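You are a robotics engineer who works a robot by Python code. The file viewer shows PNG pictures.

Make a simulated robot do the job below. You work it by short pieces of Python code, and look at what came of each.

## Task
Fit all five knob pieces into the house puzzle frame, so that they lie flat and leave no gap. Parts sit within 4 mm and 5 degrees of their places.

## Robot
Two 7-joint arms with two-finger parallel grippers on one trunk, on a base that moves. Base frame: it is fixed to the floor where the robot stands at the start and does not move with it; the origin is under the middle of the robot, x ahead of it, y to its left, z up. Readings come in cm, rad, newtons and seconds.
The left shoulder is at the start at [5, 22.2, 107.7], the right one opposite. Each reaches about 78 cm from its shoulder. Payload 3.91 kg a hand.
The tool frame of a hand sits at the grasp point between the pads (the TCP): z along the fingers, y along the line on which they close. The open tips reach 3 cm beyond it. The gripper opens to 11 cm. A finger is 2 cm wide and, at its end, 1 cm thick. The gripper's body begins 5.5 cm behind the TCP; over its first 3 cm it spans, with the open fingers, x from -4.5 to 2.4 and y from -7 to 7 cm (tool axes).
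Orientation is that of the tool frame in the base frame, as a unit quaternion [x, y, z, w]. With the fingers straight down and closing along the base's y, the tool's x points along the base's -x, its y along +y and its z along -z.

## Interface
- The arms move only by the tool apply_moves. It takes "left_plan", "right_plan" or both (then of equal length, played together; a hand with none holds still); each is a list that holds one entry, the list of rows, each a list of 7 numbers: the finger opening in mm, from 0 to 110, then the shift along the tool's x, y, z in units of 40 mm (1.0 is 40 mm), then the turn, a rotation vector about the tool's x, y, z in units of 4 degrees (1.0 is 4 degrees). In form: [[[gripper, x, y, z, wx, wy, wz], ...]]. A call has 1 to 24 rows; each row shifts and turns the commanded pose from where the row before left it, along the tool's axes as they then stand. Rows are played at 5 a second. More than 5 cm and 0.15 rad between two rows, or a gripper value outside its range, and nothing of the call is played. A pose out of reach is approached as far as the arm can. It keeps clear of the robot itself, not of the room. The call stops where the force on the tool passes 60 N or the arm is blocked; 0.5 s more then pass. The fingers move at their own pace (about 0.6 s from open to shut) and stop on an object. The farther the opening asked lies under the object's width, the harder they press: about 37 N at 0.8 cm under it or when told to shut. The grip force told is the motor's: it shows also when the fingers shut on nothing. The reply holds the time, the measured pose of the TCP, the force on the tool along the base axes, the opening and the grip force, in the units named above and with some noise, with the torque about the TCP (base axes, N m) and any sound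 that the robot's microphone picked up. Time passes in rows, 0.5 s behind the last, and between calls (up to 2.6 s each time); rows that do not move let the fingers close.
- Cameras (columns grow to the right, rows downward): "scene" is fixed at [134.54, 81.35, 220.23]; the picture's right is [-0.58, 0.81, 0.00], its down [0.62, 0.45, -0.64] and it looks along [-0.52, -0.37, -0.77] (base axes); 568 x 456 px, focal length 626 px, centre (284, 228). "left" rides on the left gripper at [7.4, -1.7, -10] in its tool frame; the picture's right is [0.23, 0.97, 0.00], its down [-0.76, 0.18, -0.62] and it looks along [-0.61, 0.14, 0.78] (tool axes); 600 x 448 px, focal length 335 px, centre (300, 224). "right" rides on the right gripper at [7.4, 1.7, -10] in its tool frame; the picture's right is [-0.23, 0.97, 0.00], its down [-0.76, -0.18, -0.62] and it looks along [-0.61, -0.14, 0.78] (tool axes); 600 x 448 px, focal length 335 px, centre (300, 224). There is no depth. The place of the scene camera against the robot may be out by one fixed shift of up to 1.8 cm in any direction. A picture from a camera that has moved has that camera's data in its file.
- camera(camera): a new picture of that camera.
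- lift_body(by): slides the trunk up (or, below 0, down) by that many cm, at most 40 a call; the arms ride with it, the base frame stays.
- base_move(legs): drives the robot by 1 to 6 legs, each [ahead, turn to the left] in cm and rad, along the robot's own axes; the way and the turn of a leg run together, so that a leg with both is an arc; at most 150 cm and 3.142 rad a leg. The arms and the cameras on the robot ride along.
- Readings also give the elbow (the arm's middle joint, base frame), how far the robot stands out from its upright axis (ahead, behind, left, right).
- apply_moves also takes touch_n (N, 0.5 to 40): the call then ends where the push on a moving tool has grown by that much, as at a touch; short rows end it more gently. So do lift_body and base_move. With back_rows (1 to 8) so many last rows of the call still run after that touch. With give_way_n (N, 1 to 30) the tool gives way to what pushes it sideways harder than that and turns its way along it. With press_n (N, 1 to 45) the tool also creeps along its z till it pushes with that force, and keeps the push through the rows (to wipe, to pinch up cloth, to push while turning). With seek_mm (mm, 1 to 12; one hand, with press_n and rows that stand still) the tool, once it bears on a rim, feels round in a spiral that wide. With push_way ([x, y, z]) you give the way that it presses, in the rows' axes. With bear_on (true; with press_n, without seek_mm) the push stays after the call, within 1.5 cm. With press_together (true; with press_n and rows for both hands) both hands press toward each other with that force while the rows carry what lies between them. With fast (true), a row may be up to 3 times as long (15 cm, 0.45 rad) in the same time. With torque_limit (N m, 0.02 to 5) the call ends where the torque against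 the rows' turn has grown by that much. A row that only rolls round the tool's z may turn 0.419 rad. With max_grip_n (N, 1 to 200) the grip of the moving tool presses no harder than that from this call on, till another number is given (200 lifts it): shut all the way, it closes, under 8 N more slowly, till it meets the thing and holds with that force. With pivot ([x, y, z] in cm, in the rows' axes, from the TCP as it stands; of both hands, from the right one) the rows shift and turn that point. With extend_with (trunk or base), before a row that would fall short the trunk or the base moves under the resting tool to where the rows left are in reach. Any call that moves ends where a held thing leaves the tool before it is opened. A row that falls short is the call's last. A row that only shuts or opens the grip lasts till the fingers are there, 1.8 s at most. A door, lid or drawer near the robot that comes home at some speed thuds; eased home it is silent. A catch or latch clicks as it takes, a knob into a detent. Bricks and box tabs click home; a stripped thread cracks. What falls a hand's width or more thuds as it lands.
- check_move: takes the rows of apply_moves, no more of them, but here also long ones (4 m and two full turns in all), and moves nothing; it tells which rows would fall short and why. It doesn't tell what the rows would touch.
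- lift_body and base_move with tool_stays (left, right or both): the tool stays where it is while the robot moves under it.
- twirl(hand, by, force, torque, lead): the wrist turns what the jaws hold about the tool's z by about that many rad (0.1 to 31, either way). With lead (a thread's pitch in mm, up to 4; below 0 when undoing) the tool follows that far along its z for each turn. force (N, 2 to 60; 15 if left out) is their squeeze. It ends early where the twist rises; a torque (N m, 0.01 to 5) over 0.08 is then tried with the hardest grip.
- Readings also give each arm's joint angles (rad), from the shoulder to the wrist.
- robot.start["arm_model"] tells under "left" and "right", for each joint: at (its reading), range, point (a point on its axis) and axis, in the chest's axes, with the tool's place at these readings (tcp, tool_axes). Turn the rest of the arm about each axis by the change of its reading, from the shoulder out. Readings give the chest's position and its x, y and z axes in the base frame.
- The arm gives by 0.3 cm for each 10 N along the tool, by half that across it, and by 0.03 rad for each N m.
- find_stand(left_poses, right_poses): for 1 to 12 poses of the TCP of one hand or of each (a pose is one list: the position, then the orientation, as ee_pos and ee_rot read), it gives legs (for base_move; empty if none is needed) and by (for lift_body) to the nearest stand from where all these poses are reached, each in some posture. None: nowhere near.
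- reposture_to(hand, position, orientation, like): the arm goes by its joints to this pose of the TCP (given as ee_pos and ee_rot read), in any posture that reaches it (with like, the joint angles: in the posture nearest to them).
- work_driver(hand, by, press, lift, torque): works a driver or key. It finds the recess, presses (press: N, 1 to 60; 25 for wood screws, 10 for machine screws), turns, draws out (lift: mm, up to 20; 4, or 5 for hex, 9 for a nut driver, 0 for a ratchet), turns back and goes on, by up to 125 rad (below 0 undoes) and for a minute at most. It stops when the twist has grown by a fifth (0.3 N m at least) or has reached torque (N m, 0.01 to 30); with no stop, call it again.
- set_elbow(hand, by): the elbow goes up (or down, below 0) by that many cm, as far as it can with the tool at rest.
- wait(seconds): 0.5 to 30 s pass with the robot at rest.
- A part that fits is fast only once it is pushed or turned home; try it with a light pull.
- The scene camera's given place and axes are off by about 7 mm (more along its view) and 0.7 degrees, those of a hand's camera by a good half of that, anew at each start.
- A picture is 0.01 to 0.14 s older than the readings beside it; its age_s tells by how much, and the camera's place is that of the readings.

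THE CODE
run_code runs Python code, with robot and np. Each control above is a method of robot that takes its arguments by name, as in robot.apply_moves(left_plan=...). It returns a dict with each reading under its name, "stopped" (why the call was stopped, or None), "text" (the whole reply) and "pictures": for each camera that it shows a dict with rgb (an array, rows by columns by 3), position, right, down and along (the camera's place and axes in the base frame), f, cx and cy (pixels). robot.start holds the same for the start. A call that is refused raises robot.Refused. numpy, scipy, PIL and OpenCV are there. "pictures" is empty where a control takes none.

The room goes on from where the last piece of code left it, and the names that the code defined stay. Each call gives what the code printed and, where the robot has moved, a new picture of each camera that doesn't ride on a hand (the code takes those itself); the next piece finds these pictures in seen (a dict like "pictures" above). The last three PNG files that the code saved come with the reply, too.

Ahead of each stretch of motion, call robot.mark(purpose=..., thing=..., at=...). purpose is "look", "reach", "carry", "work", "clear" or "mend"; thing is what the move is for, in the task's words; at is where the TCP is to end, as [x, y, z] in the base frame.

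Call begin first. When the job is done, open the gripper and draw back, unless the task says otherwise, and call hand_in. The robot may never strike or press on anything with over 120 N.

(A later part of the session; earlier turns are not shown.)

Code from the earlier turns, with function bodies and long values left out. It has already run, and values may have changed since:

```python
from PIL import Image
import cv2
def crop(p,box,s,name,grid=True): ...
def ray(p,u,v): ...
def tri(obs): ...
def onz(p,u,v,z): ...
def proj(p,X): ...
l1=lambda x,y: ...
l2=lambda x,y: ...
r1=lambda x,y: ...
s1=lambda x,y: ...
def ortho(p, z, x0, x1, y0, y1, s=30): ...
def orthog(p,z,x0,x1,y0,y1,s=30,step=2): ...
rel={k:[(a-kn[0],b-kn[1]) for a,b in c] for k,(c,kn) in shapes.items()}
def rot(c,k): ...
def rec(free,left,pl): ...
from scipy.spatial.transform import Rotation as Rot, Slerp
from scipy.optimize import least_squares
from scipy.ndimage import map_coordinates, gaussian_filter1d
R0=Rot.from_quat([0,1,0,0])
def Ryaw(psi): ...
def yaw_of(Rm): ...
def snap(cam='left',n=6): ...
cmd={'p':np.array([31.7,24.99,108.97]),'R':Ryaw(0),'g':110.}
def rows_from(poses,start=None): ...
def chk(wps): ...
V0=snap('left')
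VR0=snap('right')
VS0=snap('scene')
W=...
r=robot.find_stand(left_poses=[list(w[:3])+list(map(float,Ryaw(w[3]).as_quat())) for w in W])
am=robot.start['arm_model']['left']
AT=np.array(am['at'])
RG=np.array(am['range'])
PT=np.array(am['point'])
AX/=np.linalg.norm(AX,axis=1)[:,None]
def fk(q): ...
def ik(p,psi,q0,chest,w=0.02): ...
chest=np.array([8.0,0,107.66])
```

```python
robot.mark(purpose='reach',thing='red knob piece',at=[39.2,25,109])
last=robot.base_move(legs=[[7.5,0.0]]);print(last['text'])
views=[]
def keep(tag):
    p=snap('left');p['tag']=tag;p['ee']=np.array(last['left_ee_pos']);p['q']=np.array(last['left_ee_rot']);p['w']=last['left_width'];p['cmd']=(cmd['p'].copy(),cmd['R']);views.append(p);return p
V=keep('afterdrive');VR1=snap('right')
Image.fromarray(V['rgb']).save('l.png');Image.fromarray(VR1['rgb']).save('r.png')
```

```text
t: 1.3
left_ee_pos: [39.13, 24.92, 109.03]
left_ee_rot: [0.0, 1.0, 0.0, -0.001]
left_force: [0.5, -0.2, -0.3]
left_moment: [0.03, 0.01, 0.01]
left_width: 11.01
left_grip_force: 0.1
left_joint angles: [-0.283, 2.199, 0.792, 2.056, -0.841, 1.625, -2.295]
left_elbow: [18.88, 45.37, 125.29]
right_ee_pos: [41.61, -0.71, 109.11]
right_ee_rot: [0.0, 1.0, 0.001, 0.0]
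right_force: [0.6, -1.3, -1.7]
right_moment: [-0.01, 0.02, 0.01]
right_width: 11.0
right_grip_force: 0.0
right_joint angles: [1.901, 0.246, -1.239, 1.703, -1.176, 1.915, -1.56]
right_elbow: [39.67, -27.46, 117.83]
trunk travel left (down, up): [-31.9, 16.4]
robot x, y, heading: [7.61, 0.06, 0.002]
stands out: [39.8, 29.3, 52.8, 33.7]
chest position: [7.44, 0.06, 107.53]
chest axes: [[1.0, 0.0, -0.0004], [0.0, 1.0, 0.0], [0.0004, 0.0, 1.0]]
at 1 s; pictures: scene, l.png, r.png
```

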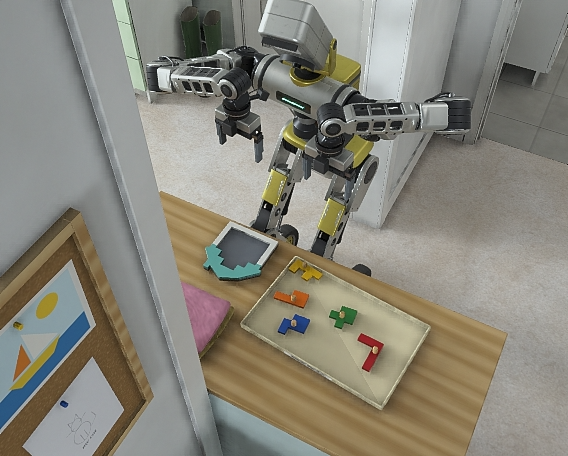

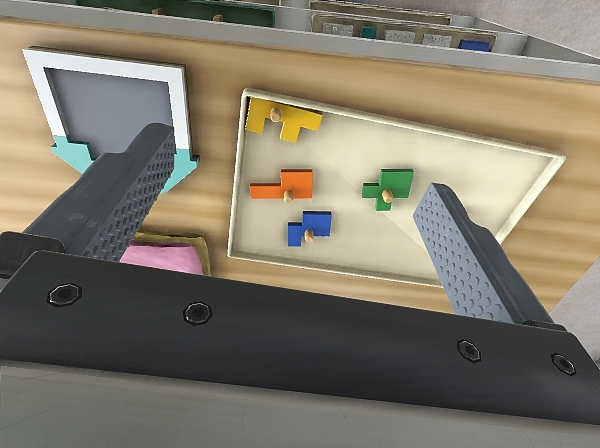

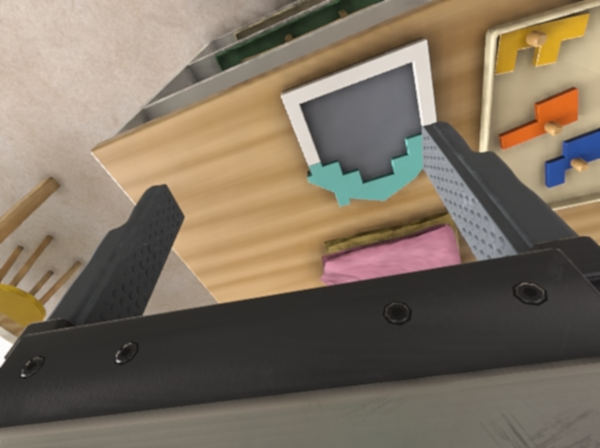

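```python
chest=np.array(last['chest position'])
q1,e=ik(np.array([58.2,53,91]),96,np.array([1.7,0.9,-1.7,1.0,-1.4,1.6,-1.6]),chest);print(q1,e)
qa=np.array(last['left_joint angles'])
for s in np.linspace(0,1,11):
    t,Rm,pp=fk(qa+(q1-qa)*s);print(round(s,1),t+chest,Rm[:,2],pp[3]+chest)
cmd={'p':np.array(last['left_ee_pos']),'R':Ryaw(0),'g':110.}
chk([(48,40,100,48),(58,53,89,96),(58,53,82.4,96),(58,53,88,96),(49.5,10,88,97),(49.5,10,83,97)])
```

```text
[ 1.706  0.996 -1.741  0.833 -1.478  1.578 -1.635] 6.6636877727590825e-06
0.0 [ 39.114  25.061 108.878] [-0.001  0.001 -1.   ] [ 19.     45.523 125.036]
0.1 [ 41.53   31.792 110.168] [ 0.092 -0.095 -0.991] [ 15.447  47.785 122.701]
0.2 [ 42.758  38.591 109.69 ] [ 0.173 -0.181 -0.968] [ 13.003  49.62  119.443]
0.3 [ 43.481  44.44  107.234] [ 0.228 -0.259 -0.939] [ 11.901  50.967 115.684]
0.4 [ 44.383  48.606 103.192] [ 0.251 -0.326 -0.911] [ 12.218  51.784 111.91 ]
0.5 [45.869 50.831 98.382] [ 0.241 -0.378 -0.894] [ 13.867  52.055 108.604]
0.6 [47.978 51.394 93.744] [ 0.201 -0.404 -0.893] [ 16.599  51.786 106.194]
0.7 [50.5   51.019 90.094] [ 0.14 -0.39 -0.91] [ 20.045  51.01  104.993]
0.8 [53.179 50.648 88.059] [ 0.075 -0.322 -0.944] [ 23.759  49.776 105.173]
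0.9 [55.82  51.144 88.173] [ 0.024 -0.191 -0.981] [ 27.273  48.147 106.752]
1.0 [58.2 53.  91. ] [ 0. -0. -1.] [ 30.152  46.19  109.6  ]
left hand would fall short: row 3, 5, 6 (row 3: joint 1 at its end (1 is at the shoulder); short by 1.8 cm and 0.0 rad; another posture of the arm reaches the last pose; with extend_with the robot looks for a place from which the rows are in reach)
at 1 s; pictures: scene
```

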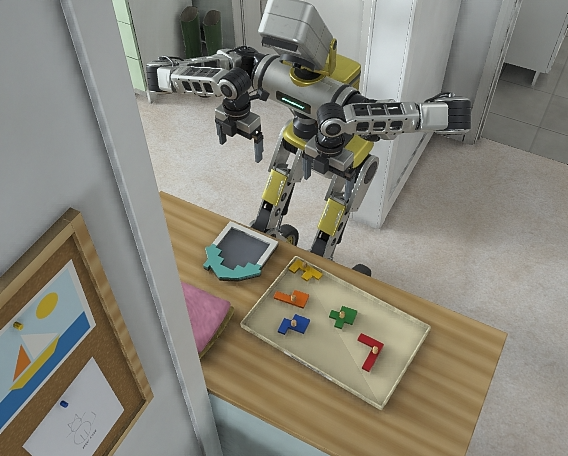

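```python
q1,e=ik(np.array([58.2,53,93]),96,np.array([1.75,0.9,-1.7,1.0,-1.4,1.6,-1.6]),chest);print(q1,e)
robot.mark(purpose='reach',thing='red knob piece',at=[58.2,53,93])
last=robot.reposture_to(hand='left',position=[58.2,53,93],orientation=list(map(float,Ryaw(96).as_quat())),like=list(map(float,q1)));print(last['text'])
cmd={'p':np.array([58.2,53,93.]),'R':Ryaw(96),'g':110.}
V=keep('red_hover');print({k:v for k,v in V.items() if k not in('rgb','f32')})
crop(V,(0,0,600,448),2,'l.png')
```

```text
[ 1.754  0.988 -1.753  0.821 -1.478  1.618 -1.641] 8.436996997845176e-06
t: 5.8
left_ee_pos: [58.18, 52.98, 92.93]
left_ee_rot: [0.744, -0.668, 0.001, 0.002]
left_force: [0.4, 0.6, -0.2]
left_moment: [-0.01, -0.03, -0.02]
left_width: 11.01
left_grip_force: 0.0
left_joint angles: [1.737, 0.986, -1.717, 0.812, -1.496, 1.628, -1.646]
left_elbow: [30.51, 46.03, 110.13]
right_ee_pos: [41.62, -0.71, 109.13]
right_ee_rot: [0.0, 1.0, 0.001, 0.0]
right_force: [0.5, -0.5, 0.0]
right_moment: [0.0, 0.0, -0.02]
right_width: 11.0
right_grip_force: 0.0
right_joint angles: [1.902, 0.246, -1.237, 1.7, -1.175, 1.916, -1.562]
right_elbow: [39.9, -27.35, 117.62]
trunk travel left (down, up): [-31.9, 16.4]
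robot x, y, heading: [7.66, 0.06, 0.002]
stands out: [57.9, 29.3, 57.7, 33.6]
chest position: [7.43, -0.11, 107.59]
chest axes: [[1.0, 0.0, 0.0], [0.0, 1.0, 0.0001], [0.0, -0.0001, 1.0]]
{'position': array([ 60.81,  46.  , 103.05]), 'right': array([-0.944, -0.329,  0.001]), 'down': array([-0.258,  0.741,  0.621]), 'along': array([-0.205,  0.586, -0.784]), 'f': 335.2, 'cx': 300.0, 'cy': 224.0, 'age_s': 0.089, 'tag': 'red_hover', 'ee': array([58.18, 52.98, 92.93]), 'q': array([ 0.744, -0.668,  0.001,  0.002]), 'w': 11.01, 'cmd': (array([58.2, 53. , 93. ]), Rotation.from_matrix(array([[ 0.105, -0.995,  0.   ],
                            [-0.995, -0.105,  0.   ],
                            [-0.   ,  0.   , -1.   ]])))}
at 6 s; pictures: scene, l.png
```

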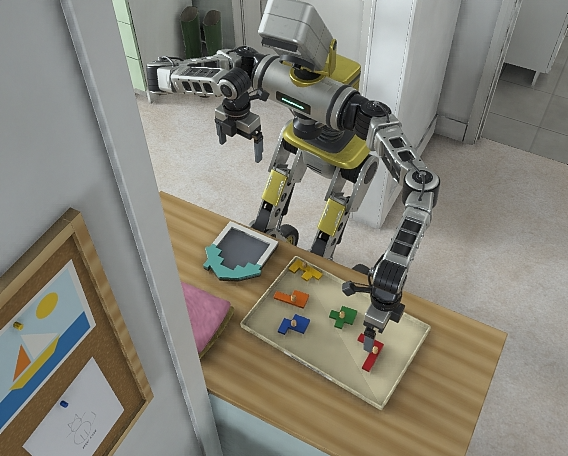

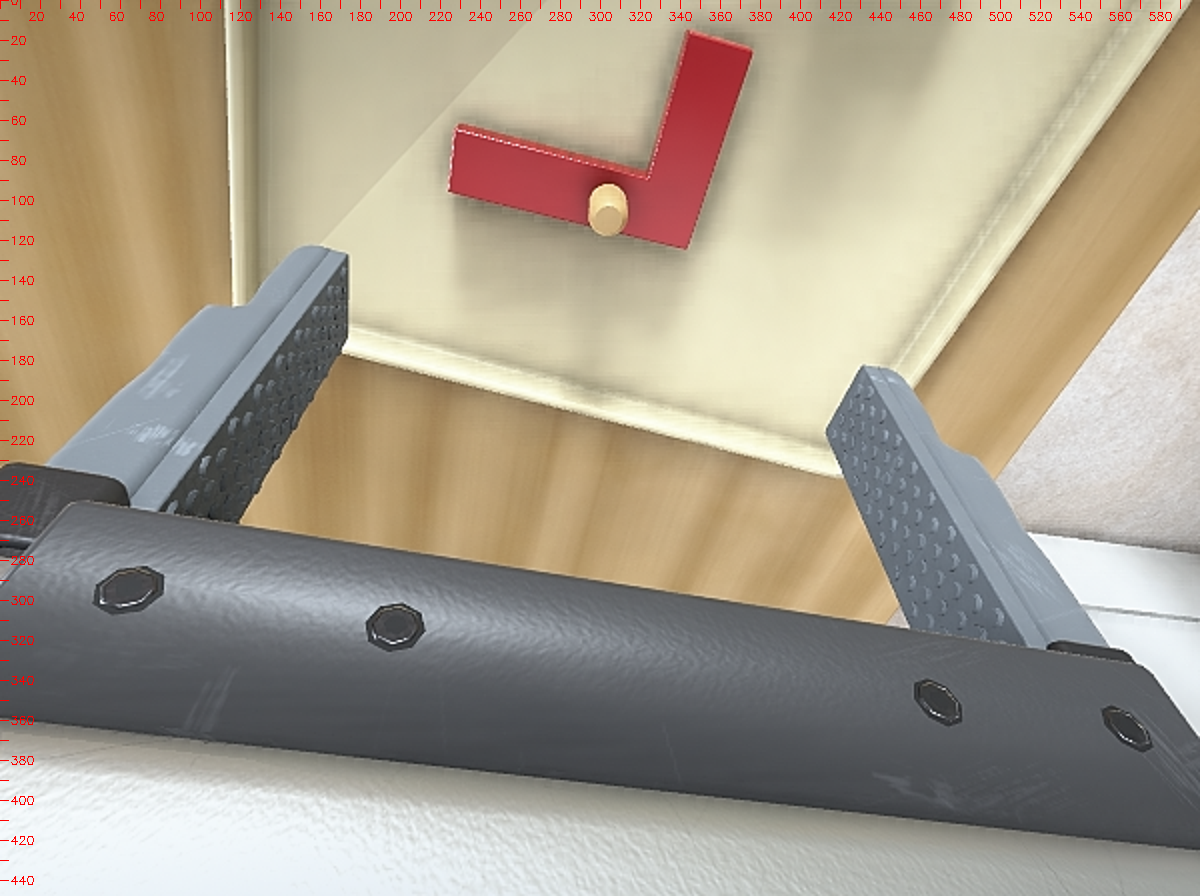

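```python
V0['tag']='start';V0['ee']=np.array(robot.start['left_ee_pos']);V0['q']=np.array(robot.start['left_ee_rot'])
def camR(p): return np.stack([p['right'],p['down'],p['along']],1)
for p in [V0]+views:
    Rt=Rot.from_quat(p['q']);print(Rt.inv().apply(p['position']-p['ee']));print((Rt.inv().as_matrix()@camR(p)).T)
Rt=Rot.from_quat(V['q'])
for x in (1,-1):
  for y in (-5.5,5.5): print(x,y,proj(V,V['ee']+Rt.apply([x,y,3])))
crop(V,(210,5,390,135),7,'a.png');crop(V,(130,110,200,200),9,'b.png');crop(V,(400,170,470,250),9,'c.png')
```

```text
[  7.27   -1.89  -10.115]
[[ 0.228  0.974  0.002]
 [-0.761  0.179 -0.624]
 [-0.608  0.141  0.781]]
[ 7.34  -1.63  -9.905]
[[ 0.229  0.974  0.001]
 [-0.76   0.179 -0.625]
 [-0.608  0.142  0.781]]
[  7.264  -1.849 -10.093]
[[ 0.226  0.974  0.002]
 [-0.761  0.178 -0.624]
 [-0.608  0.14   0.782]]
1 -5.5 [177.3   123.799]
1 5.5 [428.168 177.524]
-1 -5.5 [177.132 166.668]
-1 5.5 [409.293 212.332]
at 6 s; pictures: a.png, b.png, c.png
```

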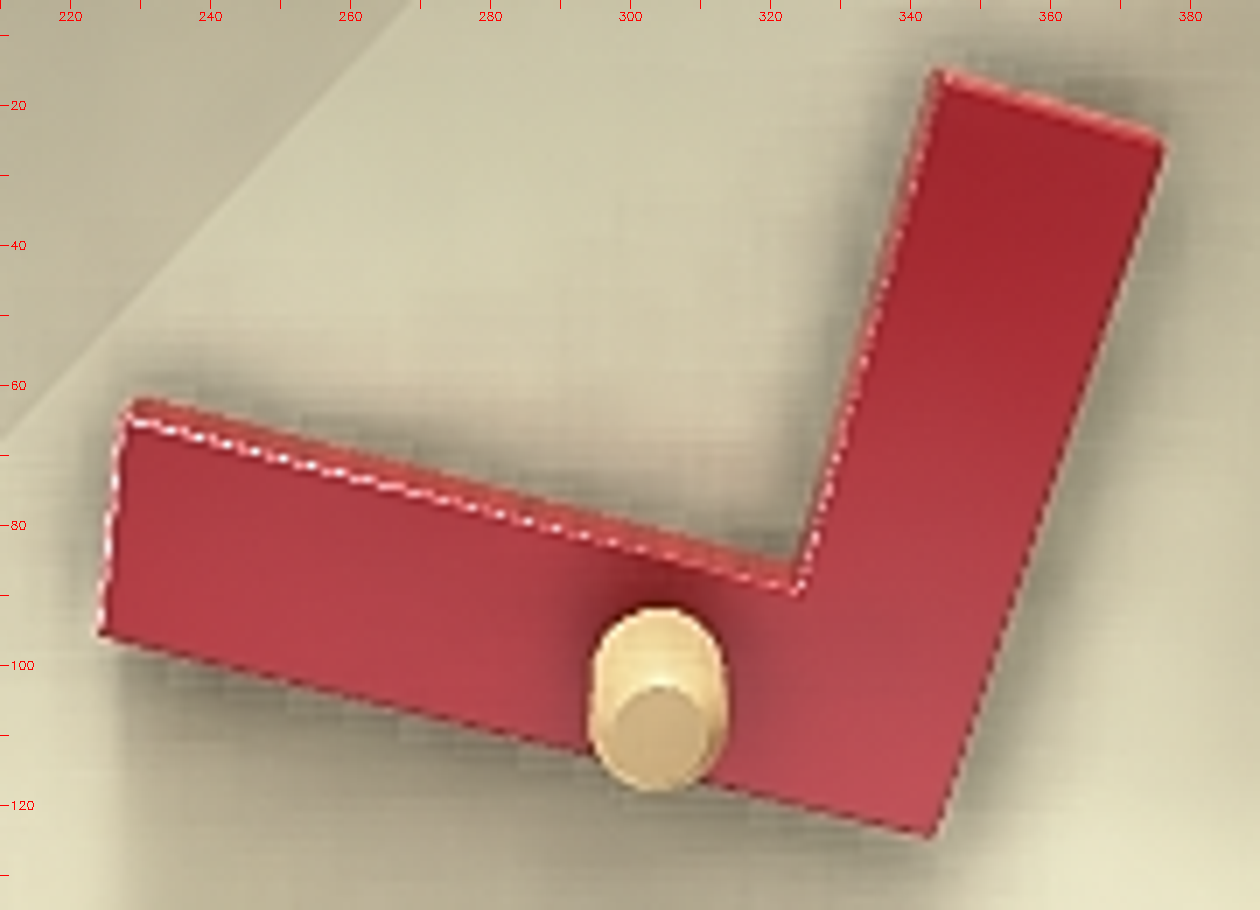

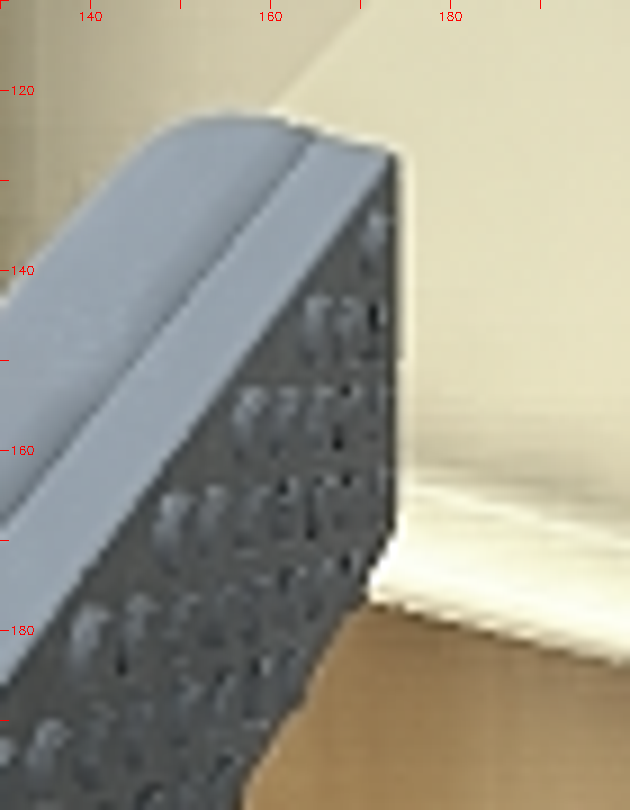

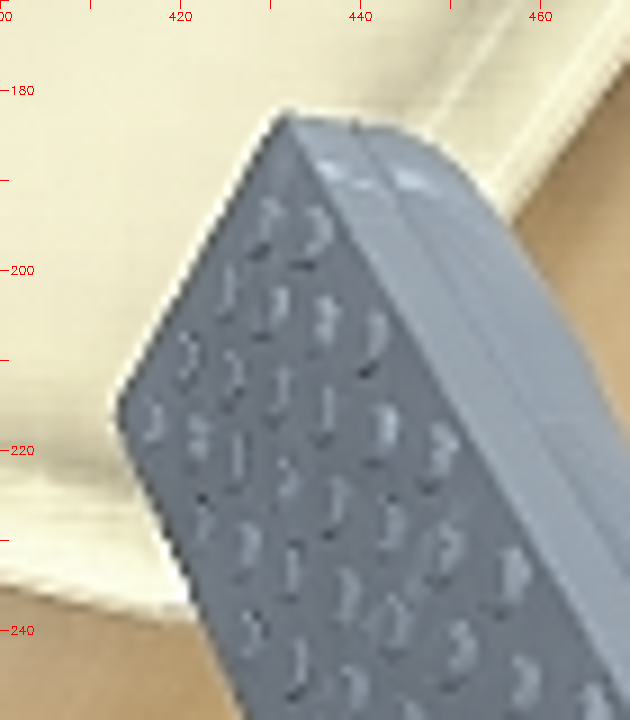

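```python
PITCH=2.2
def outline(cells):
    cs=set(cells);E={}
    for a,b in cs:
        if (a,b-1) not in cs:E[(a,b)]=(a+1,b)
        if (a+1,b) not in cs:E[(a+1,b)]=(a+1,b+1)
        if (a,b+1) not in cs:E[(a+1,b+1)]=(a,b+1)
        if (a-1,b) not in cs:E[(a,b+1)]=(a,b)
    s=min(E);v=[s]
    while E[v[-1]]!=s:v.append(E[v[-1]])
    v=np.array(v,float);k=[i for i in range(len(v)) if np.any(v[i]-v[i-1]!=v[(i+1)%len(v)]-v[i])]
    return v[k]-0.5
def poly(cells,inset):
    v=outline(cells)*PITCH;d=np.roll(v,-1,0)-v;d/=np.linalg.norm(d,axis=1)[:,None];n=np.stack([d[:,1],-d[:,0]],1)
    return v-inset*(n+np.roll(n,1,0))
# object axes: u (picture right, about -y), v (about +x), z up; th = turn from that in degrees
def Robj(th,a=0,b=0): return (Rot.from_rotvec(np.radians([a,b,0]))*Rot.from_euler('z',th-90,degrees=True)).as_matrix()
def w_of(pose,X):
    return np.asarray(X)@Robj(*pose[3:6]).T+np.array(pose[:3])
CT=np.array([7.28,-1.82,-10.04]);CR=Rot.from_matrix(np.array([[0.2277,0.9737,0.0015],[-0.7608,0.1788,-0.6242],[-0.608,0.141,0.7813]]).T)
def toolcam(ct=None,cr=None):
    M=(cr or CR).as_matrix();return dict(position=CT if ct is None else ct,right=M[:,0],down=M[:,1],along=M[:,2],f=335.2,cx=300.,cy=224.)
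tipobs=np.array([[174.3,127.1],[432.0,182.3],[174.0,169.5],[412.6,216.3]]);tip3=np.array([[1,-5.5,3],[1,5.5,3],[-1,-5.5,3],[-1,5.5,3.]])
s=least_squares(lambda d:(proj(toolcam(CT+d),tip3)-tipobs).ravel(),np.zeros(3));print('cam shift by tips',s.x,s.fun);TIPCAM=toolcam(CT+s.x)
def hull(m,pts,S=4):
    cv2.fillConvexPoly(m,cv2.convexHull(np.round((np.asarray(pts))*S-0.5).astype(np.int32)),1)
def gripmask(w):
    m=np.zeros((448*4,600*4),np.uint8)
    cv2.fillPoly(m,[np.array([[0,228],[66,232],[66,248],[600,322],[600,448],[0,448]])*4],1)
    for sg in(-1,1):
        for z0,z1,t,hw in [(-5.5,3.0,1.1,1.03),(-5.5,0.6,1.7,1.1)]:
            hull(m,proj(TIPCAM,[[x,sg*(w/2+y),z] for x in(-hw,hw) for y in(0,t) for z in(z0,z1)]))
    return m
KR,KH,TH,INS=0.68,2.0,0.8,0.05
def knobpts(pose):
    a=np.linspace(0,2*np.pi,24);return w_of(pose,[[KR*np.cos(t),KR*np.sin(t),z] for t in a for z in(0,KH)])
def piecemask(cam,name,pose,m=None,body=True,knob=True):
    if m is None:m=np.zeros((448*4,600*4),np.uint8)
    if body:
        v=poly(rel[name],INS);T=proj(cam,w_of(pose,np.c_[v,np.zeros(len(v))]));B=proj(cam,w_of(pose,np.c_[v,-TH*np.ones(len(v))]))
        cv2.fillPoly(m,[np.round(T*4-.5).astype(np.int32)],1)
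        for i in range(len(v)):hull(m,[T[i],T[i-1],B[i],B[i-1]])
    if knob:hull(m,proj(cam,knobpts(pose)))
    return m
def inm(m,uv):
    x,y=int(uv[0]*4),int(uv[1]*4)
    return True if not(8<=x<m.shape[1]-8 and 8<=y<m.shape[0]-8) else m[y,x]>0
def dil(m,px): return cv2.dilate(m,np.ones((int(px*8)+1,int(px*8)+1),np.uint8))
def profile(img,c,n,w):
    ts=np.arange(-w-1.5,w+1.51,0.25);t=np.array([-n[1],n[0]])
    pts=c[None,None]+ts[:,None,None]*n+np.array([-1,0,1.])[None,:,None]*t-0.5
    return ts,cv2.remap(img,pts[...,0].astype(np.float32),pts[...,1].astype(np.float32),cv2.INTER_CUBIC).mean(1)
def findedge(img,c,n,w,thr=12,wt=None):
    ts,pr=profile(img,c,n,w);g=gaussian_filter1d(pr,2.0,axis=0,order=1,mode='nearest')*4
    g=np.linalg.norm(g,axis=1) if wt is None else g@wt
    ok=np.where(np.abs(ts)<=w)[0];i=ok[np.argmax(g[ok])]
    if g[i]<thr or g[i]<g[i-1] or g[i]<g[i+1]:return None
    return ts[i]+0.25*0.5*(g[i-1]-g[i+1])/(g[i-1]-2*g[i]+g[i+1]-1e-9)
def piece_obs(img,cam,name,pose,occ,w):
    # silhouette points: (nominal uv, outward normal, bottom?, seen pixel, picture normal)
    v0=poly(rel[name],0);own=piecemask(cam,name,pose,knob=False);oc=dil(piecemask(cam,name,pose,occ.copy(),body=False),2.5);O=[]
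    Rm=Robj(*pose[3:6]);cl=Rm.T@(cam['position']-np.array(pose[:3]))
    for i in range(len(v0)):
        a,b=v0[i],v0[(i+1)%len(v0)];Ln=np.linalg.norm(b-a);d=(b-a)/Ln;n=np.array([d[1],-d[0]]);bot=float((cl[:2]-a)@n>0)
        for t in np.arange(0.3,Ln-0.29,0.13):
            x=a+d*t;X=np.r_[x-INS*n,-TH*bot];c,c2,c3=proj(cam,w_of(pose,[X,X+np.r_[d,0]*.05,X+np.r_[n,0]*.05]))
            tt=(c2-c)/np.linalg.norm(c2-c);ni=np.array([tt[1],-tt[0]]);ni*=np.sign(ni@(c3-c))
            if inm(oc,c) or inm(oc,c+ni*w*.7) or inm(oc,c-ni*w*.7) or inm(own,c+ni*1.5) or inm(own,c+ni*(w+2)) or inm(own,c+ni*1.5+2*tt) or inm(own,c+ni*1.5-2*tt):continue
            e=findedge(img,c,ni,w)
            if e is not None:O.append(np.r_[x,n,bot,c+e*ni,ni,i])
    return np.array(O)
def piece_res(O,cam,pose,ins=None,th=None):
    X=np.c_[O[:,0:2]-(INS if ins is None else ins)*O[:,2:4],-(TH if th is None else th)*O[:,4]]
    return ((proj(cam,w_of(pose,X))-O[:,5:7])*O[:,7:9]).sum(1)
def fit_piece(V,name,pose,free=(0,1,3),cam=None,occ=None,ws=(8,4,2,2),fins=False):
    cam=cam or V;pose=np.array(list(pose)+[0]*(6-len(pose)),float);occ=gripmask(V['w']) if occ is None else occ;free=list(free)
    for w in ws:
        O=piece_obs(V['f32'],cam,name,pose,occ,w)
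        def f(x):
            q=pose.copy();q[free]=x[:len(free)];return piece_res(O,cam,q,x[-1] if fins else None)
        s=least_squares(f,np.r_[pose[free],[INS] if fins else []],loss='soft_l1',f_scale=0.3);pose[free]=s.x[:len(free)]
    print(name,V.get('tag'),pose,'n',len(O),'rms %.2f'%np.sqrt(np.mean(s.fun**2)),'ins %.3f'%s.x[-1] if fins else '')
    return pose,O
V0['w']=11.0
p,O=fit_piece(V,'red',[58.3,53,79,6]);p,O=fit_piece(V,'red',p,free=(0,1,2,3),fins=True);pred=p
init={'red':[58.3,53,79,6],'green':[54.7,40.8,79,15],'blue':[64.2,32,79,13],'orange':[57.8,27.5,79,13],'yellow':[46.9,23.6,79,0]}
for vv in (V0,views[0]):
    for n in init:
        if n=='red' and vv is not V0:continue
        fit_piece(vv,n,init[n],ws=(4,3,2,2))
        fit_piece(vv,n,init[n],ws=(4,3,2,2),free=(0,1,2,3),fins=True)
```

```text
cam shift by tips [-0.08  -0.051  0.4  ] [-0.048 -0.647  0.026 -0.652  0.27   0.753 -0.27   0.655]
red red_hover [57.881 53.328 79.     5.49   0.     0.   ] n 180 rms 1.00 
red red_hover [58.043 53.061 80.104  5.673  0.     0.   ] n 177 rms 0.82 ins 0.165
red start [58.543 53.313 79.     5.472  0.     0.   ] n 123 rms 0.12 
red start [58.262 53.054 79.353  5.397  0.     0.   ] n 123 rms 0.09 ins 0.074
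green start [54.511 40.931 79.    14.047  0.     0.   ] n 133 rms 0.36 
green start [53.923 40.562 79.798 13.732  0.     0.   ] n 133 rms 0.31 ins 0.112
blue start [64.017 31.969 79.    11.687  0.     0.   ] n 119 rms 0.12 
blue start [64.232 32.02  78.78  11.752  0.     0.   ] n 119 rms 0.11 ins 0.029
orange start [57.74  27.464 79.    13.1    0.     0.   ] n 155 rms 0.23 
orange start [48.614 26.21  90.327 12.549  0.     0.   ] n 86 rms 0.53 ins 0.271
yellow start [47.144 23.467 79.     1.691  0.     0.   ] n 150 rms 0.69 
yellow start [46.293 23.458 80.45   1.435  0.     0.   ] n 148 rms 0.73 ins 0.137
green afterdrive [54.364 41.162 79.    13.68   0.     0.   ] n 145 rms 0.53 
green afterdrive [53.69  40.614 80.22  13.49   0.     0.   ] n 145 rms 0.41 ins 0.145
blue afterdrive [63.813 32.241 79.    11.829  0.     0.   ] n 145 rms 0.14 
blue afterdrive [63.387 32.119 79.542 11.907  0.     0.   ] n 146 rms 0.11 ins 0.085
orange afterdrive [57.952 27.839 79.    14.389  0.     0.   ] n 143 rms 1.25 
orange afterdrive [55.93  27.364 81.581 13.27   0.     0.   ] n 44 rms 0.22 ins 0.147
yellow afterdrive [46.749 23.769 79.     0.39   0.     0.   ] n 178 rms 0.68 
yellow afterdrive [46.699 23.769 79.139  0.344  0.     0.   ] n 178 rms 0.69 ins 0.049
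at 6 s; pictures: none, as the robot has not moved
```

```python
def findsil(img,c,n,w,cin=None,thr=5):
    ts,pr=profile(img,c,n,w)
    ci=pr[:6].mean(0) if cin is None else cin
    co=pr[-6:].mean(0);ci=ci/np.linalg.norm(ci);wt=co-(co@ci)*ci
    if np.linalg.norm(wt)<12:return None
    return findedge(img,c,n,w,thr,wt/np.linalg.norm(wt))
def piece_obs(img,cam,name,pose,occ,w):
    v0=poly(rel[name],0);own=piecemask(cam,name,pose,knob=False);oc=dil(piecemask(cam,name,pose,occ.copy(),body=False),2.5);O=[]
    Rm=Robj(*pose[3:6]);cl=Rm.T@(cam['position']-np.array(pose[:3]))
    mm=((own>0)&(oc==0))[2::4,2::4];cin=np.median(img[mm],0)
    for i in range(len(v0)):
        a,b=v0[i],v0[(i+1)%len(v0)];Ln=np.linalg.norm(b-a);d=(b-a)/Ln;n=np.array([d[1],-d[0]]);bot=float((cl[:2]-a)@n>0)
        for t in np.arange(0.3,Ln-0.29,0.13):
            x=a+d*t;X=np.r_[x-INS*n,-TH*bot];c,c2,c3=proj(cam,w_of(pose,[X,X+np.r_[d,0]*.05,X+np.r_[n,0]*.05]))
            tt=(c2-c)/np.linalg.norm(c2-c);ni=np.array([tt[1],-tt[0]]);ni*=np.sign(ni@(c3-c))
            if inm(oc,c) or inm(oc,c+ni*w*.7) or inm(oc,c-ni*w*.7) or inm(own,c+ni*1.5) or inm(own,c+ni*(w+2)) or inm(own,c+ni*1.5+2*tt) or inm(own,c+ni*1.5-2*tt):continue
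            e=findsil(img,c,ni,w,cin)
            if e is not None:O.append(np.r_[x,n,bot,c+e*ni,ni,i])
    return np.array(O)
def show(V,box,s,name,O=None,lines=()):
    a=np.array(Image.fromarray(V['rgb']).crop(box).resize(((box[2]-box[0])*s,(box[3]-box[1])*s),Image.BICUBIC)).copy()
    for uv,col in lines: cv2.polylines(a,[np.round(((uv-box[:2])*s-.5)*16).astype(np.int32)],True,col,1,cv2.LINE_AA,4)
    if O is not None:
        for o in O: cv2.circle(a,tuple(int(x) for x in np.round((o[5:7]-box[:2])*s-.5)),1,(0,0,0),-1)
    Image.fromarray(a).save(name)
def plines(cam,name,pose):
    v=poly(rel[name],INS);return [(proj(cam,w_of(pose,np.c_[v,z*np.ones(len(v))])),c) for z,c in((0,(0,255,255)),(-TH,(255,0,255)))]
def per_edge(O,r): print(' '.join('%d%s:%.2f'%(i,'b' if O[O[:,9]==i,4][0] else 't',np.median(r[O[:,9]==i])) for i in np.unique(O[:,9])))
p,O=fit_piece(V,'red',[58,53.2,79,5.6]);per_edge(O,piece_res(O,V,p));p,O=fit_piece(V,'red',p,free=(0,1,2,3),fins=True);pred=p
show(V,(210,5,390,135),7,'a.png',O,plines(V,'red',p))
for vv in (V0,views[0]):
    for n in init:
        if n=='red' and vv is not V0:continue
        p,O=fit_piece(vv,n,init[n],ws=(4,3,2,2))
        fit_piece(vv,n,p,ws=(2,2),free=(0,1,2,3),fins=True)
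```

```text
red red_hover [57.892 53.309 79.     5.365  0.     0.   ] n 200 rms 0.75 
0t:0.08 1b:-0.29 2b:1.79 3b:-0.21 4t:-1.14 5t:-0.38
red red_hover [57.934 53.278 79.143  5.302  0.     0.   ] n 195 rms 0.66 ins 0.045
red start [58.543 53.312 79.     5.481  0.     0.   ] n 123 rms 0.12 
red start [58.265 53.056 79.349  5.411  0.     0.   ] n 123 rms 0.08 ins 0.075
green start [54.516 40.923 79.    13.97   0.     0.   ] n 134 rms 0.28 
green start [54.059 40.64  79.621 13.812  0.     0.   ] n 134 rms 0.24 ins 0.098
blue start [64.019 31.966 79.    11.689  0.     0.   ] n 119 rms 0.11 
blue start [64.199 32.01  78.819 11.786  0.     0.   ] n 119 rms 0.11 ins 0.029
orange start [57.732 27.523 79.    12.914  0.     0.   ] n 155 rms 0.14 
orange start [57.644 27.508 79.112 12.89   0.     0.   ] n 155 rms 0.13 ins 0.048
yellow start [47.151 23.533 79.     1.969  0.     0.   ] n 127 rms 0.87 
yellow start [46.556 23.599 79.832  1.468  0.     0.   ] n 142 rms 0.49 ins 0.200
green afterdrive [54.369 41.143 79.    13.724  0.     0.   ] n 145 rms 0.25 
green afterdrive [54.014 40.848 79.647 13.612  0.     0.   ] n 145 rms 0.22 ins 0.094
blue afterdrive [63.819 32.237 79.    11.836  0.     0.   ] n 145 rms 0.13 
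blue afterdrive [63.431 32.128 79.494 11.938  0.     0.   ] n 146 rms 0.10 ins 0.080
orange afterdrive [57.544 27.79  79.    13.587  0.     0.   ] n 158 rms 0.18 
orange afterdrive [57.403 27.765 79.226 13.552  0.     0.   ] n 158 rms 0.18 ins 0.064
yellow afterdrive [46.768 23.856 79.     1.329  0.     0.   ] n 161 rms 0.72 
yellow afterdrive [46.543 23.838 79.441  0.687  0.     0.   ] n 175 rms 0.60 ins 0.129
at 6 s; pictures: a.png
```

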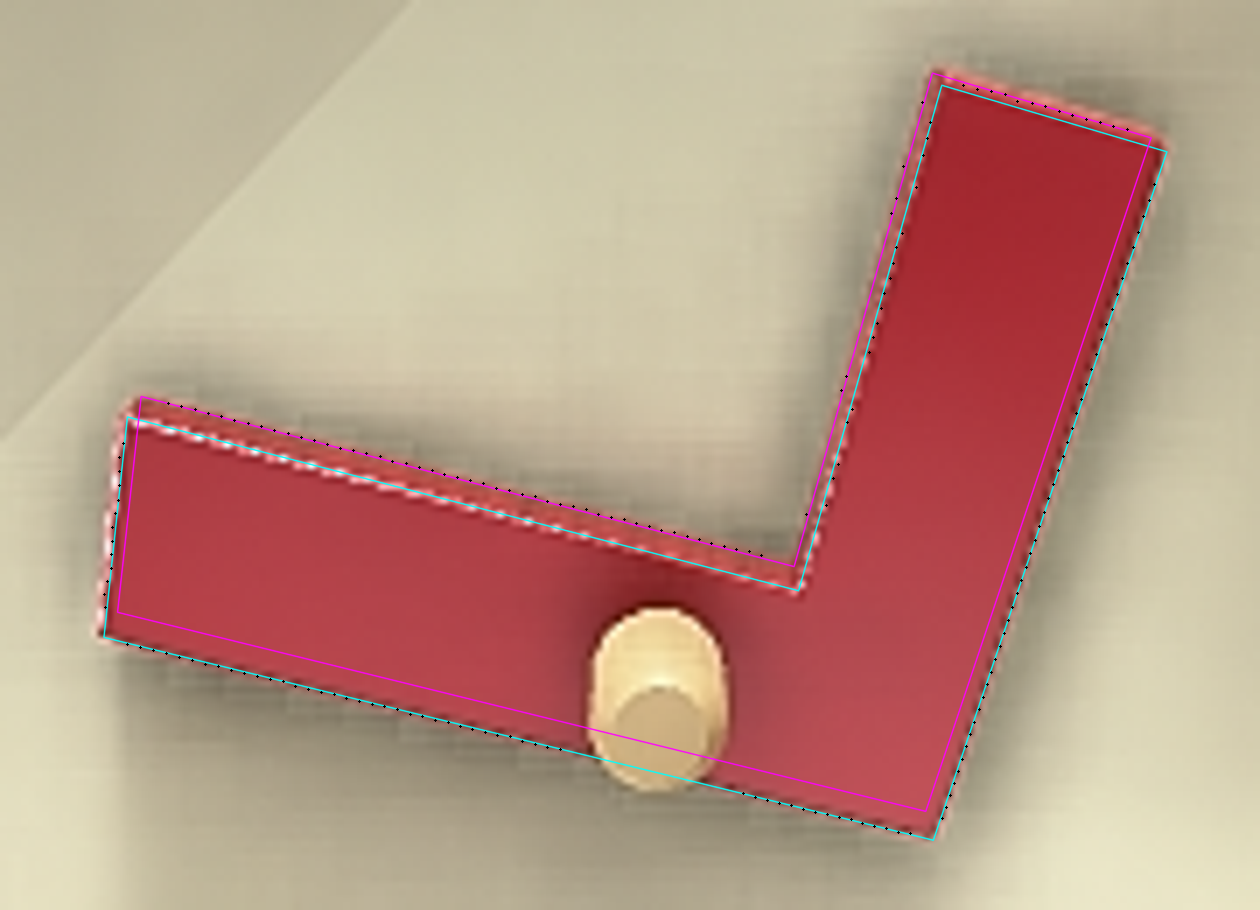

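```python
cmd['psi']=96.
def brief(r):
    print('t',r['t'],'stop',r['stopped'],'pos',r['left_ee_pos'],'yaw %.2f'%yaw_of(Rot.from_quat(r['left_ee_rot'])),'zax',Rot.from_quat(r['left_ee_rot']).apply([0,0,1]),'F',r['left_force'],'M',r['left_moment'],'w',r['left_width'],r['left_grip_force'],'cmd',cmd['p'],cmd['psi'])
def ease(n):
    t=np.arange(1,n+1)/n;return 0.5-0.5*np.cos(np.pi*t)
def line(p,psi=None,g=None,n=None):
    p=np.array(p,float);psi=cmd['psi'] if psi is None else psi;g=cmd['g'] if g is None else g
    n=n or int(max(2,np.ceil(np.linalg.norm(p-cmd['p'])/1.6),np.ceil(abs(psi-cmd['psi'])/5)))
    return [(cmd['p']+(p-cmd['p'])*s,cmd['psi']+(psi-cmd['psi'])*s,g) for s in ease(n)]
def play(path,**kw):
    global last
    rows=rows_from([(p,Ryaw(a),g) for p,a,g in path])
    last=robot.apply_moves(left_plan=[rows],**kw)
    cmd.update(p=np.array(path[-1][0]),psi=path[-1][1],R=Ryaw(path[-1][1]),g=path[-1][2])
    if last['stopped']:print(last['text'])
    brief(last);return last
robot.mark(purpose='reach',thing='red knob piece',at=[58.0,53.25,85.5])
play(line([58.0,53.25,85.5],95.5,36))
print(last['pictures'].keys())
V=keep('red_near');crop(V,(0,0,600,448),2,'l.png')
p,O=fit_piece(V,'red',[58,53.2,79.1,5.6],free=(0,1,2,3));per_edge(O,piece_res(O,V,p))
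show(V,(170,10,410,190),6,'a.png',O,plines(V,'red',p))
```

```text
t 7.2 stop None pos [58.06, 53.31, 85.34] yaw 95.75 zax [-0.003 -0.003 -1.   ] F [-0.3, 1.0, 0.0] M [0.01, -0.04, 0.01] w 3.59 0.1 cmd [58.   53.25 85.5 ] 95.5
dict_keys([])
Traceback (most recent call last):
  File "code16", line 21, in <module>
    p,O=fit_piece(V,'red',[58,53.2,79.1,5.6],free=(0,1,2,3));per_edge(O,piece_res(O,V,p))
        ~~~~~~~~~^^^^^^^^^^^^^^^^^^^^^^^^^^^^^^^^^^^^^^^^^^^
  File "code14", line 81, in fit_piece
    s=least_squares(f,np.r_[pose[free],[INS] if fins else []],loss='soft_l1',f_scale=0.3);pose[free]=s.x[:len(free)]
  File "code14", line 80, in f
    q=pose.copy();q[free]=x[:len(free)];return piece_res(O,cam,q,x[-1] if fins else None)
                                               ~~~~~~~~~^^^^^^^^^^^^^^^^^^^^^^^^^^^^^^^^^
  File "code14", line 73, in piece_res
    X=np.c_[O[:,0:2]-(INS if ins is None else ins)*O[:,2:4],-(TH if th is None else th)*O[:,4]]
            ~^^^^^^^
IndexError: too many indices for array: array is 1-dimensional, but 2 were indexed
at 7 s; pictures: scene, l.png
```

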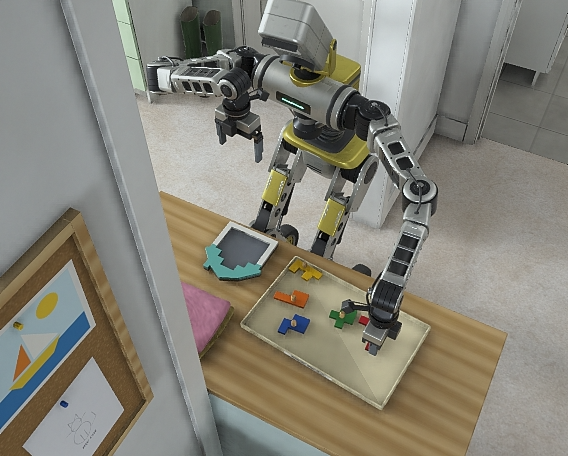

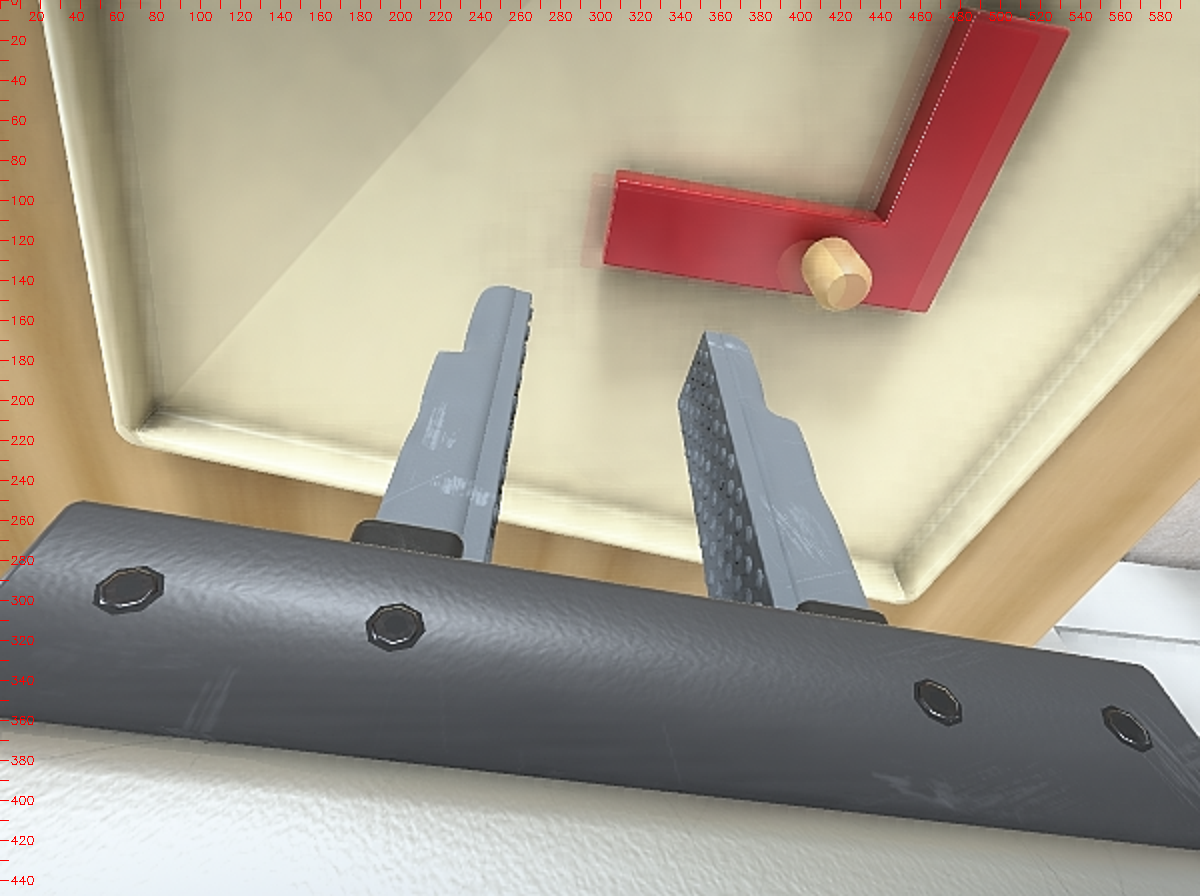

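```python
print(last['text'])
print({k:v for k,v in V.items() if k not in('rgb','f32','cmd')})
for i in range(3):
    r=robot.camera(camera='left');p=r['pictures']['left'];print({k:v for k,v in p.items() if k!='rgb'})
Image.fromarray(p['rgb']).save('l.png')
r=robot.camera(camera='right');p2=r['pictures']['right'];print({k:v for k,v in p2.items() if k!='rgb'},VR1['position'])
Image.fromarray(np.hstack([VR1['rgb'],p2['rgb']])).save('r.png')
VS=snap('scene');crop(VS,(180,180,460,420),4,'s.png')
```

```text
t: 7.2
left_ee_pos: [58.06, 53.31, 85.34]
left_ee_rot: [0.742, -0.671, 0.0, 0.002]
left_force: [-0.3, 1.0, 0.0]
left_moment: [0.01, -0.04, 0.01]
left_width: 3.59
left_grip_force: 0.1
left_joint angles: [1.569, 0.997, -1.712, 0.819, -1.471, 1.468, -1.658]
left_elbow: [30.21, 46.04, 107.43]
right_ee_pos: [41.62, -0.71, 109.12]
right_ee_rot: [0.0, 1.0, 0.001, 0.0]
right_force: [-0.3, -1.2, -0.2]
right_moment: [-0.03, -0.03, 0.01]
right_width: 11.0
right_grip_force: 0.1
right_joint angles: [1.902, 0.246, -1.237, 1.7, -1.175, 1.916, -1.562]
right_elbow: [39.9, -27.35, 117.62]
left joints allow a turn about the tool's z of: [1.222, -4.538]
trunk travel left (down, up): [-31.9, 16.4]
robot x, y, heading: [7.66, 0.06, 0.002]
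stands out: [56.4, 29.3, 57.9, 33.6]
chest position: [7.43, -0.11, 107.59]
chest axes: [[1.0, 0.0, 0.0], [0.0, 1.0, 0.0], [0.0, 0.0, 1.0]]
{'position': array([60.51, 46.2 , 95.35]), 'right': array([-0.947, -0.32 ,  0.002]), 'down': array([-0.25 ,  0.743,  0.621]), 'along': array([-0.2  ,  0.588, -0.784]), 'f': 335.2, 'cx': 300.0, 'cy': 224.0, 'age_s': 0.084, 'tag': 'red_near', 'ee': array([58.06, 53.31, 85.34]), 'q': array([ 0.742, -0.671,  0.   ,  0.002]), 'w': 3.59}
{'position': array([60.51, 46.2 , 95.35]), 'right': array([-0.947, -0.32 ,  0.002]), 'down': array([-0.25 ,  0.743,  0.621]), 'along': array([-0.2  ,  0.588, -0.784]), 'f': 335.2, 'cx': 300.0, 'cy': 224.0, 'age_s': 0.084}
{'position': array([60.51, 46.2 , 95.35]), 'right': array([-0.947, -0.32 ,  0.002]), 'down': array([-0.25 ,  0.743,  0.621]), 'along': array([-0.2  ,  0.588, -0.784]), 'f': 335.2, 'cx': 300.0, 'cy': 224.0, 'age_s': 0.084}
{'position': array([60.51, 46.2 , 95.35]), 'right': array([-0.947, -0.32 ,  0.002]), 'down': array([-0.25 ,  0.743,  0.621]), 'along': array([-0.2  ,  0.588, -0.784]), 'f': 335.2, 'cx': 300.0, 'cy': 224.0, 'age_s': 0.084}
{'position': array([ 34.26,   0.82, 119.42]), 'right': array([0.226, 0.974, 0.   ]), 'down': array([ 0.763, -0.177,  0.622]), 'along': array([ 0.606, -0.14 , -0.783]), 'f': 335.2, 'cx': 300.0, 'cy': 224.0, 'age_s': 0.064} [ 34.25   0.82 119.41]
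at 7 s; pictures: l.png, r.png, s.png
```

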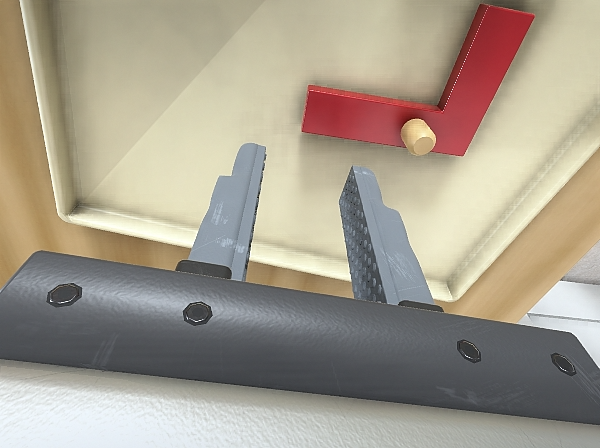

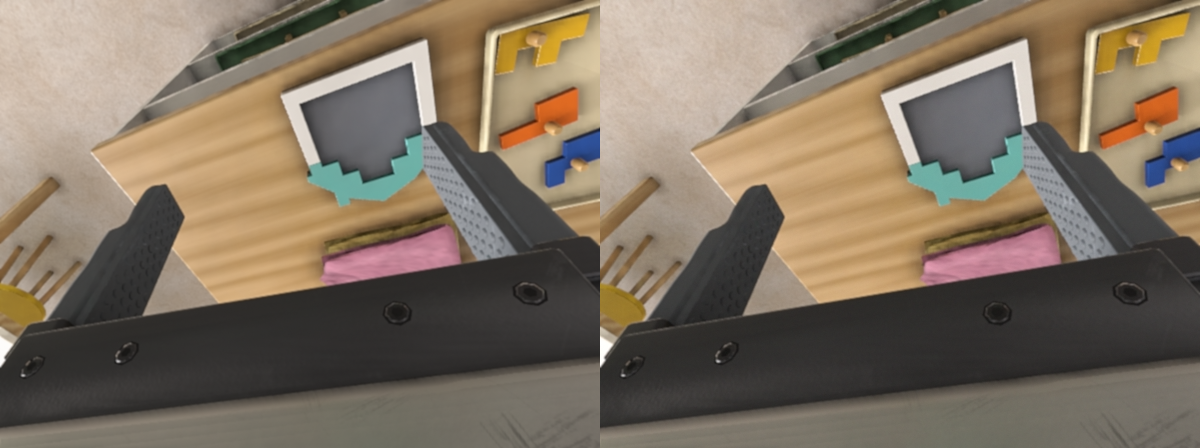

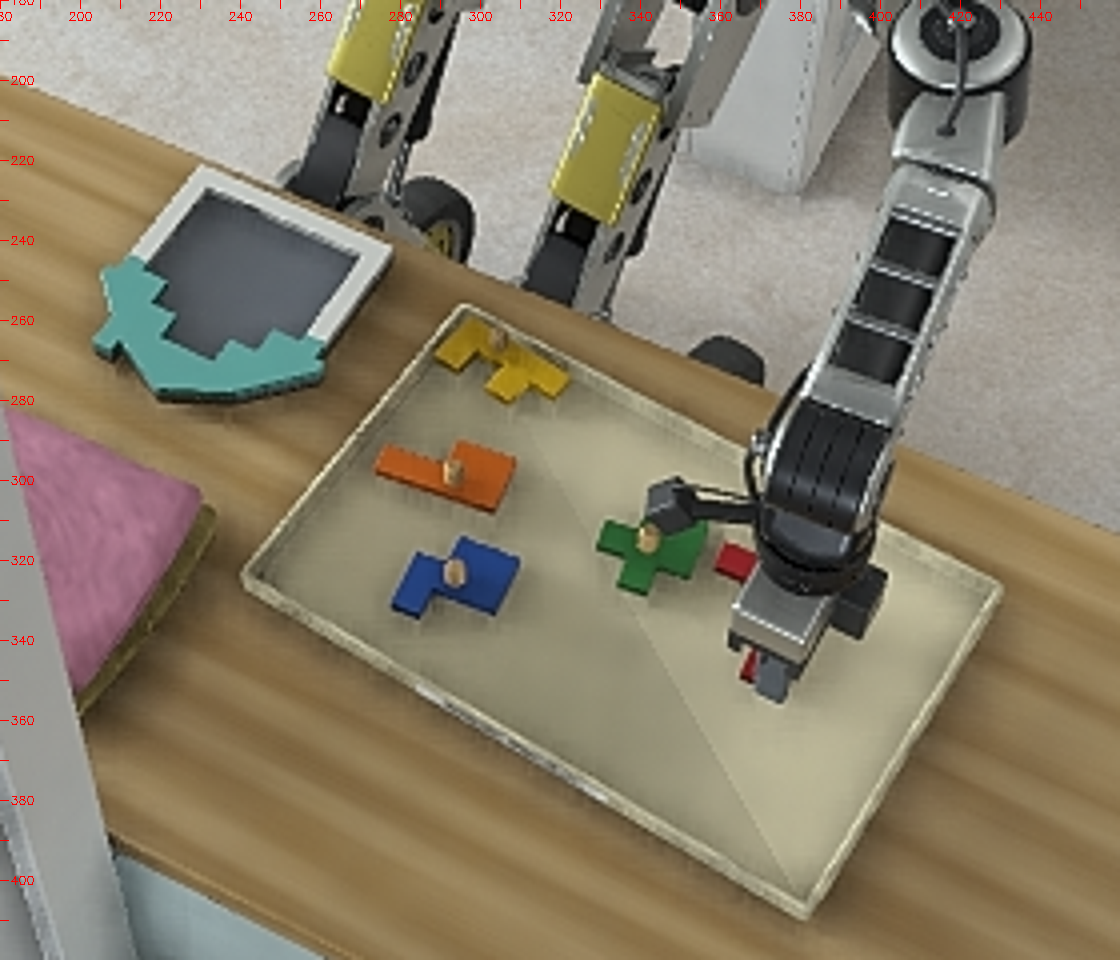

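```python
def snap(cam='left',n=6):
    ims=[];robot.camera(camera=cam)
    for i in range(n):
        p=robot.camera(camera=cam)['pictures'][cam];ims.append(p['rgb'].astype(np.float32))
    p=dict(p);p['f32']=np.mean(ims,0);p['rgb']=np.clip(p['f32']+0.5,0,255).astype(np.uint8);return p
views.pop();V=keep('red_near')
a=onz(V,301.5,131.5,79.1);b=onz(V,463.5,156,79.1);print(a,b,np.linalg.norm(a-b))
th=np.degrees(np.arctan2(*(a-b)[[1,0]]));c=b+Robj(th)@np.array([1.05,3.25,0]);print(th,c)
p,O=fit_piece(V,'red',[*c,th],free=(0,1,2,3));per_edge(O,piece_res(O,V,p));pred2=p
show(V,(290,0,550,170),5,'a.png',O,plines(V,'red',p))
```

```text
[58.208 52.693 79.1  ] [49.579 51.224 79.1  ] 8.752391372307786
9.65795630682966 [52.959 50.735 79.1  ]
red red_near [52.975 50.747 79.153  9.55   0.     0.   ] n 196 rms 0.28 
0t:0.04 1b:0.01 2b:-0.01 3b:-0.22 4b:0.53 5t:-0.24
at 7 s; pictures: a.png
```

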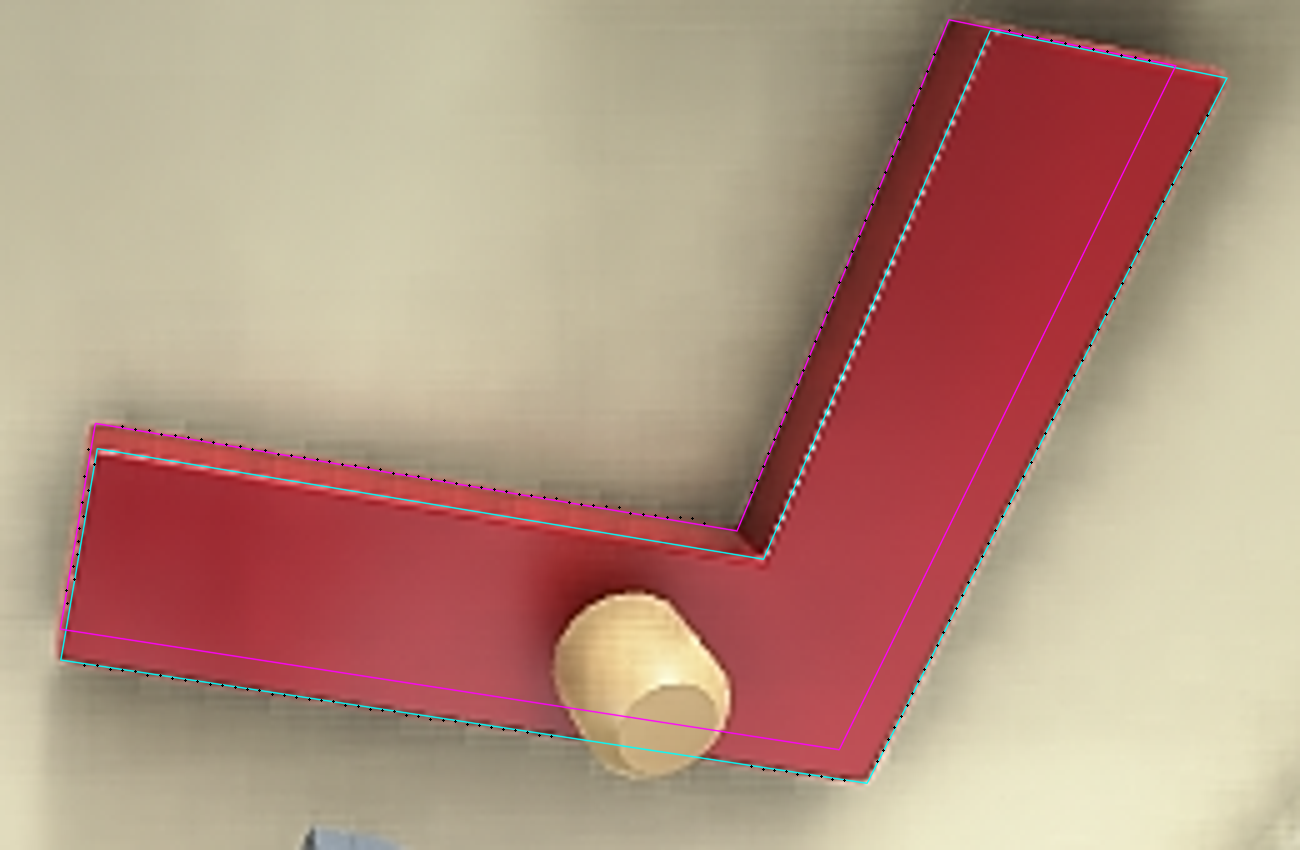

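```python
for z in (80.8,81,81.2,81.4):print(onz(V,423.8,146.2,z))
robot.mark(purpose='reach',thing='red knob piece',at=[53.0,50.7,84.9])
play(line([53.0,50.7,84.9],99.5,36,n=5))
V=keep('red_near2');crop(V,(0,0,600,448),2,'l.png')
p,O=fit_piece(V,'red',pred2,free=(0,1,2,3),ws=(12,8,4,2,2));per_edge(O,piece_res(O,V,p))
show(V,(170,10,430,230),5,'a.png',O,plines(V,'red',p))
```

```text
[52.791 50.865 80.8  ]
[52.898 50.8   81.   ]
[53.004 50.736 81.2  ]
[53.11  50.672 81.4  ]
t 8.9 stop None pos [53.15, 50.67, 84.73] yaw 99.33 zax [ 0.004  0.002 -1.   ] F [0.2, 0.6, -1.2] M [-0.03, -0.04, -0.01] w 3.59 0.1 cmd [53.  50.7 84.9] 99.5
red red_near2 [52.501 50.458 79.294  9.145  0.     0.   ] n 172 rms 0.21 
0t:-0.15 1b:0.38 2b:-0.09 3b:-0.14 4t:-0.07 5t:-0.05
at 9 s; pictures: scene, l.png, a.png
```

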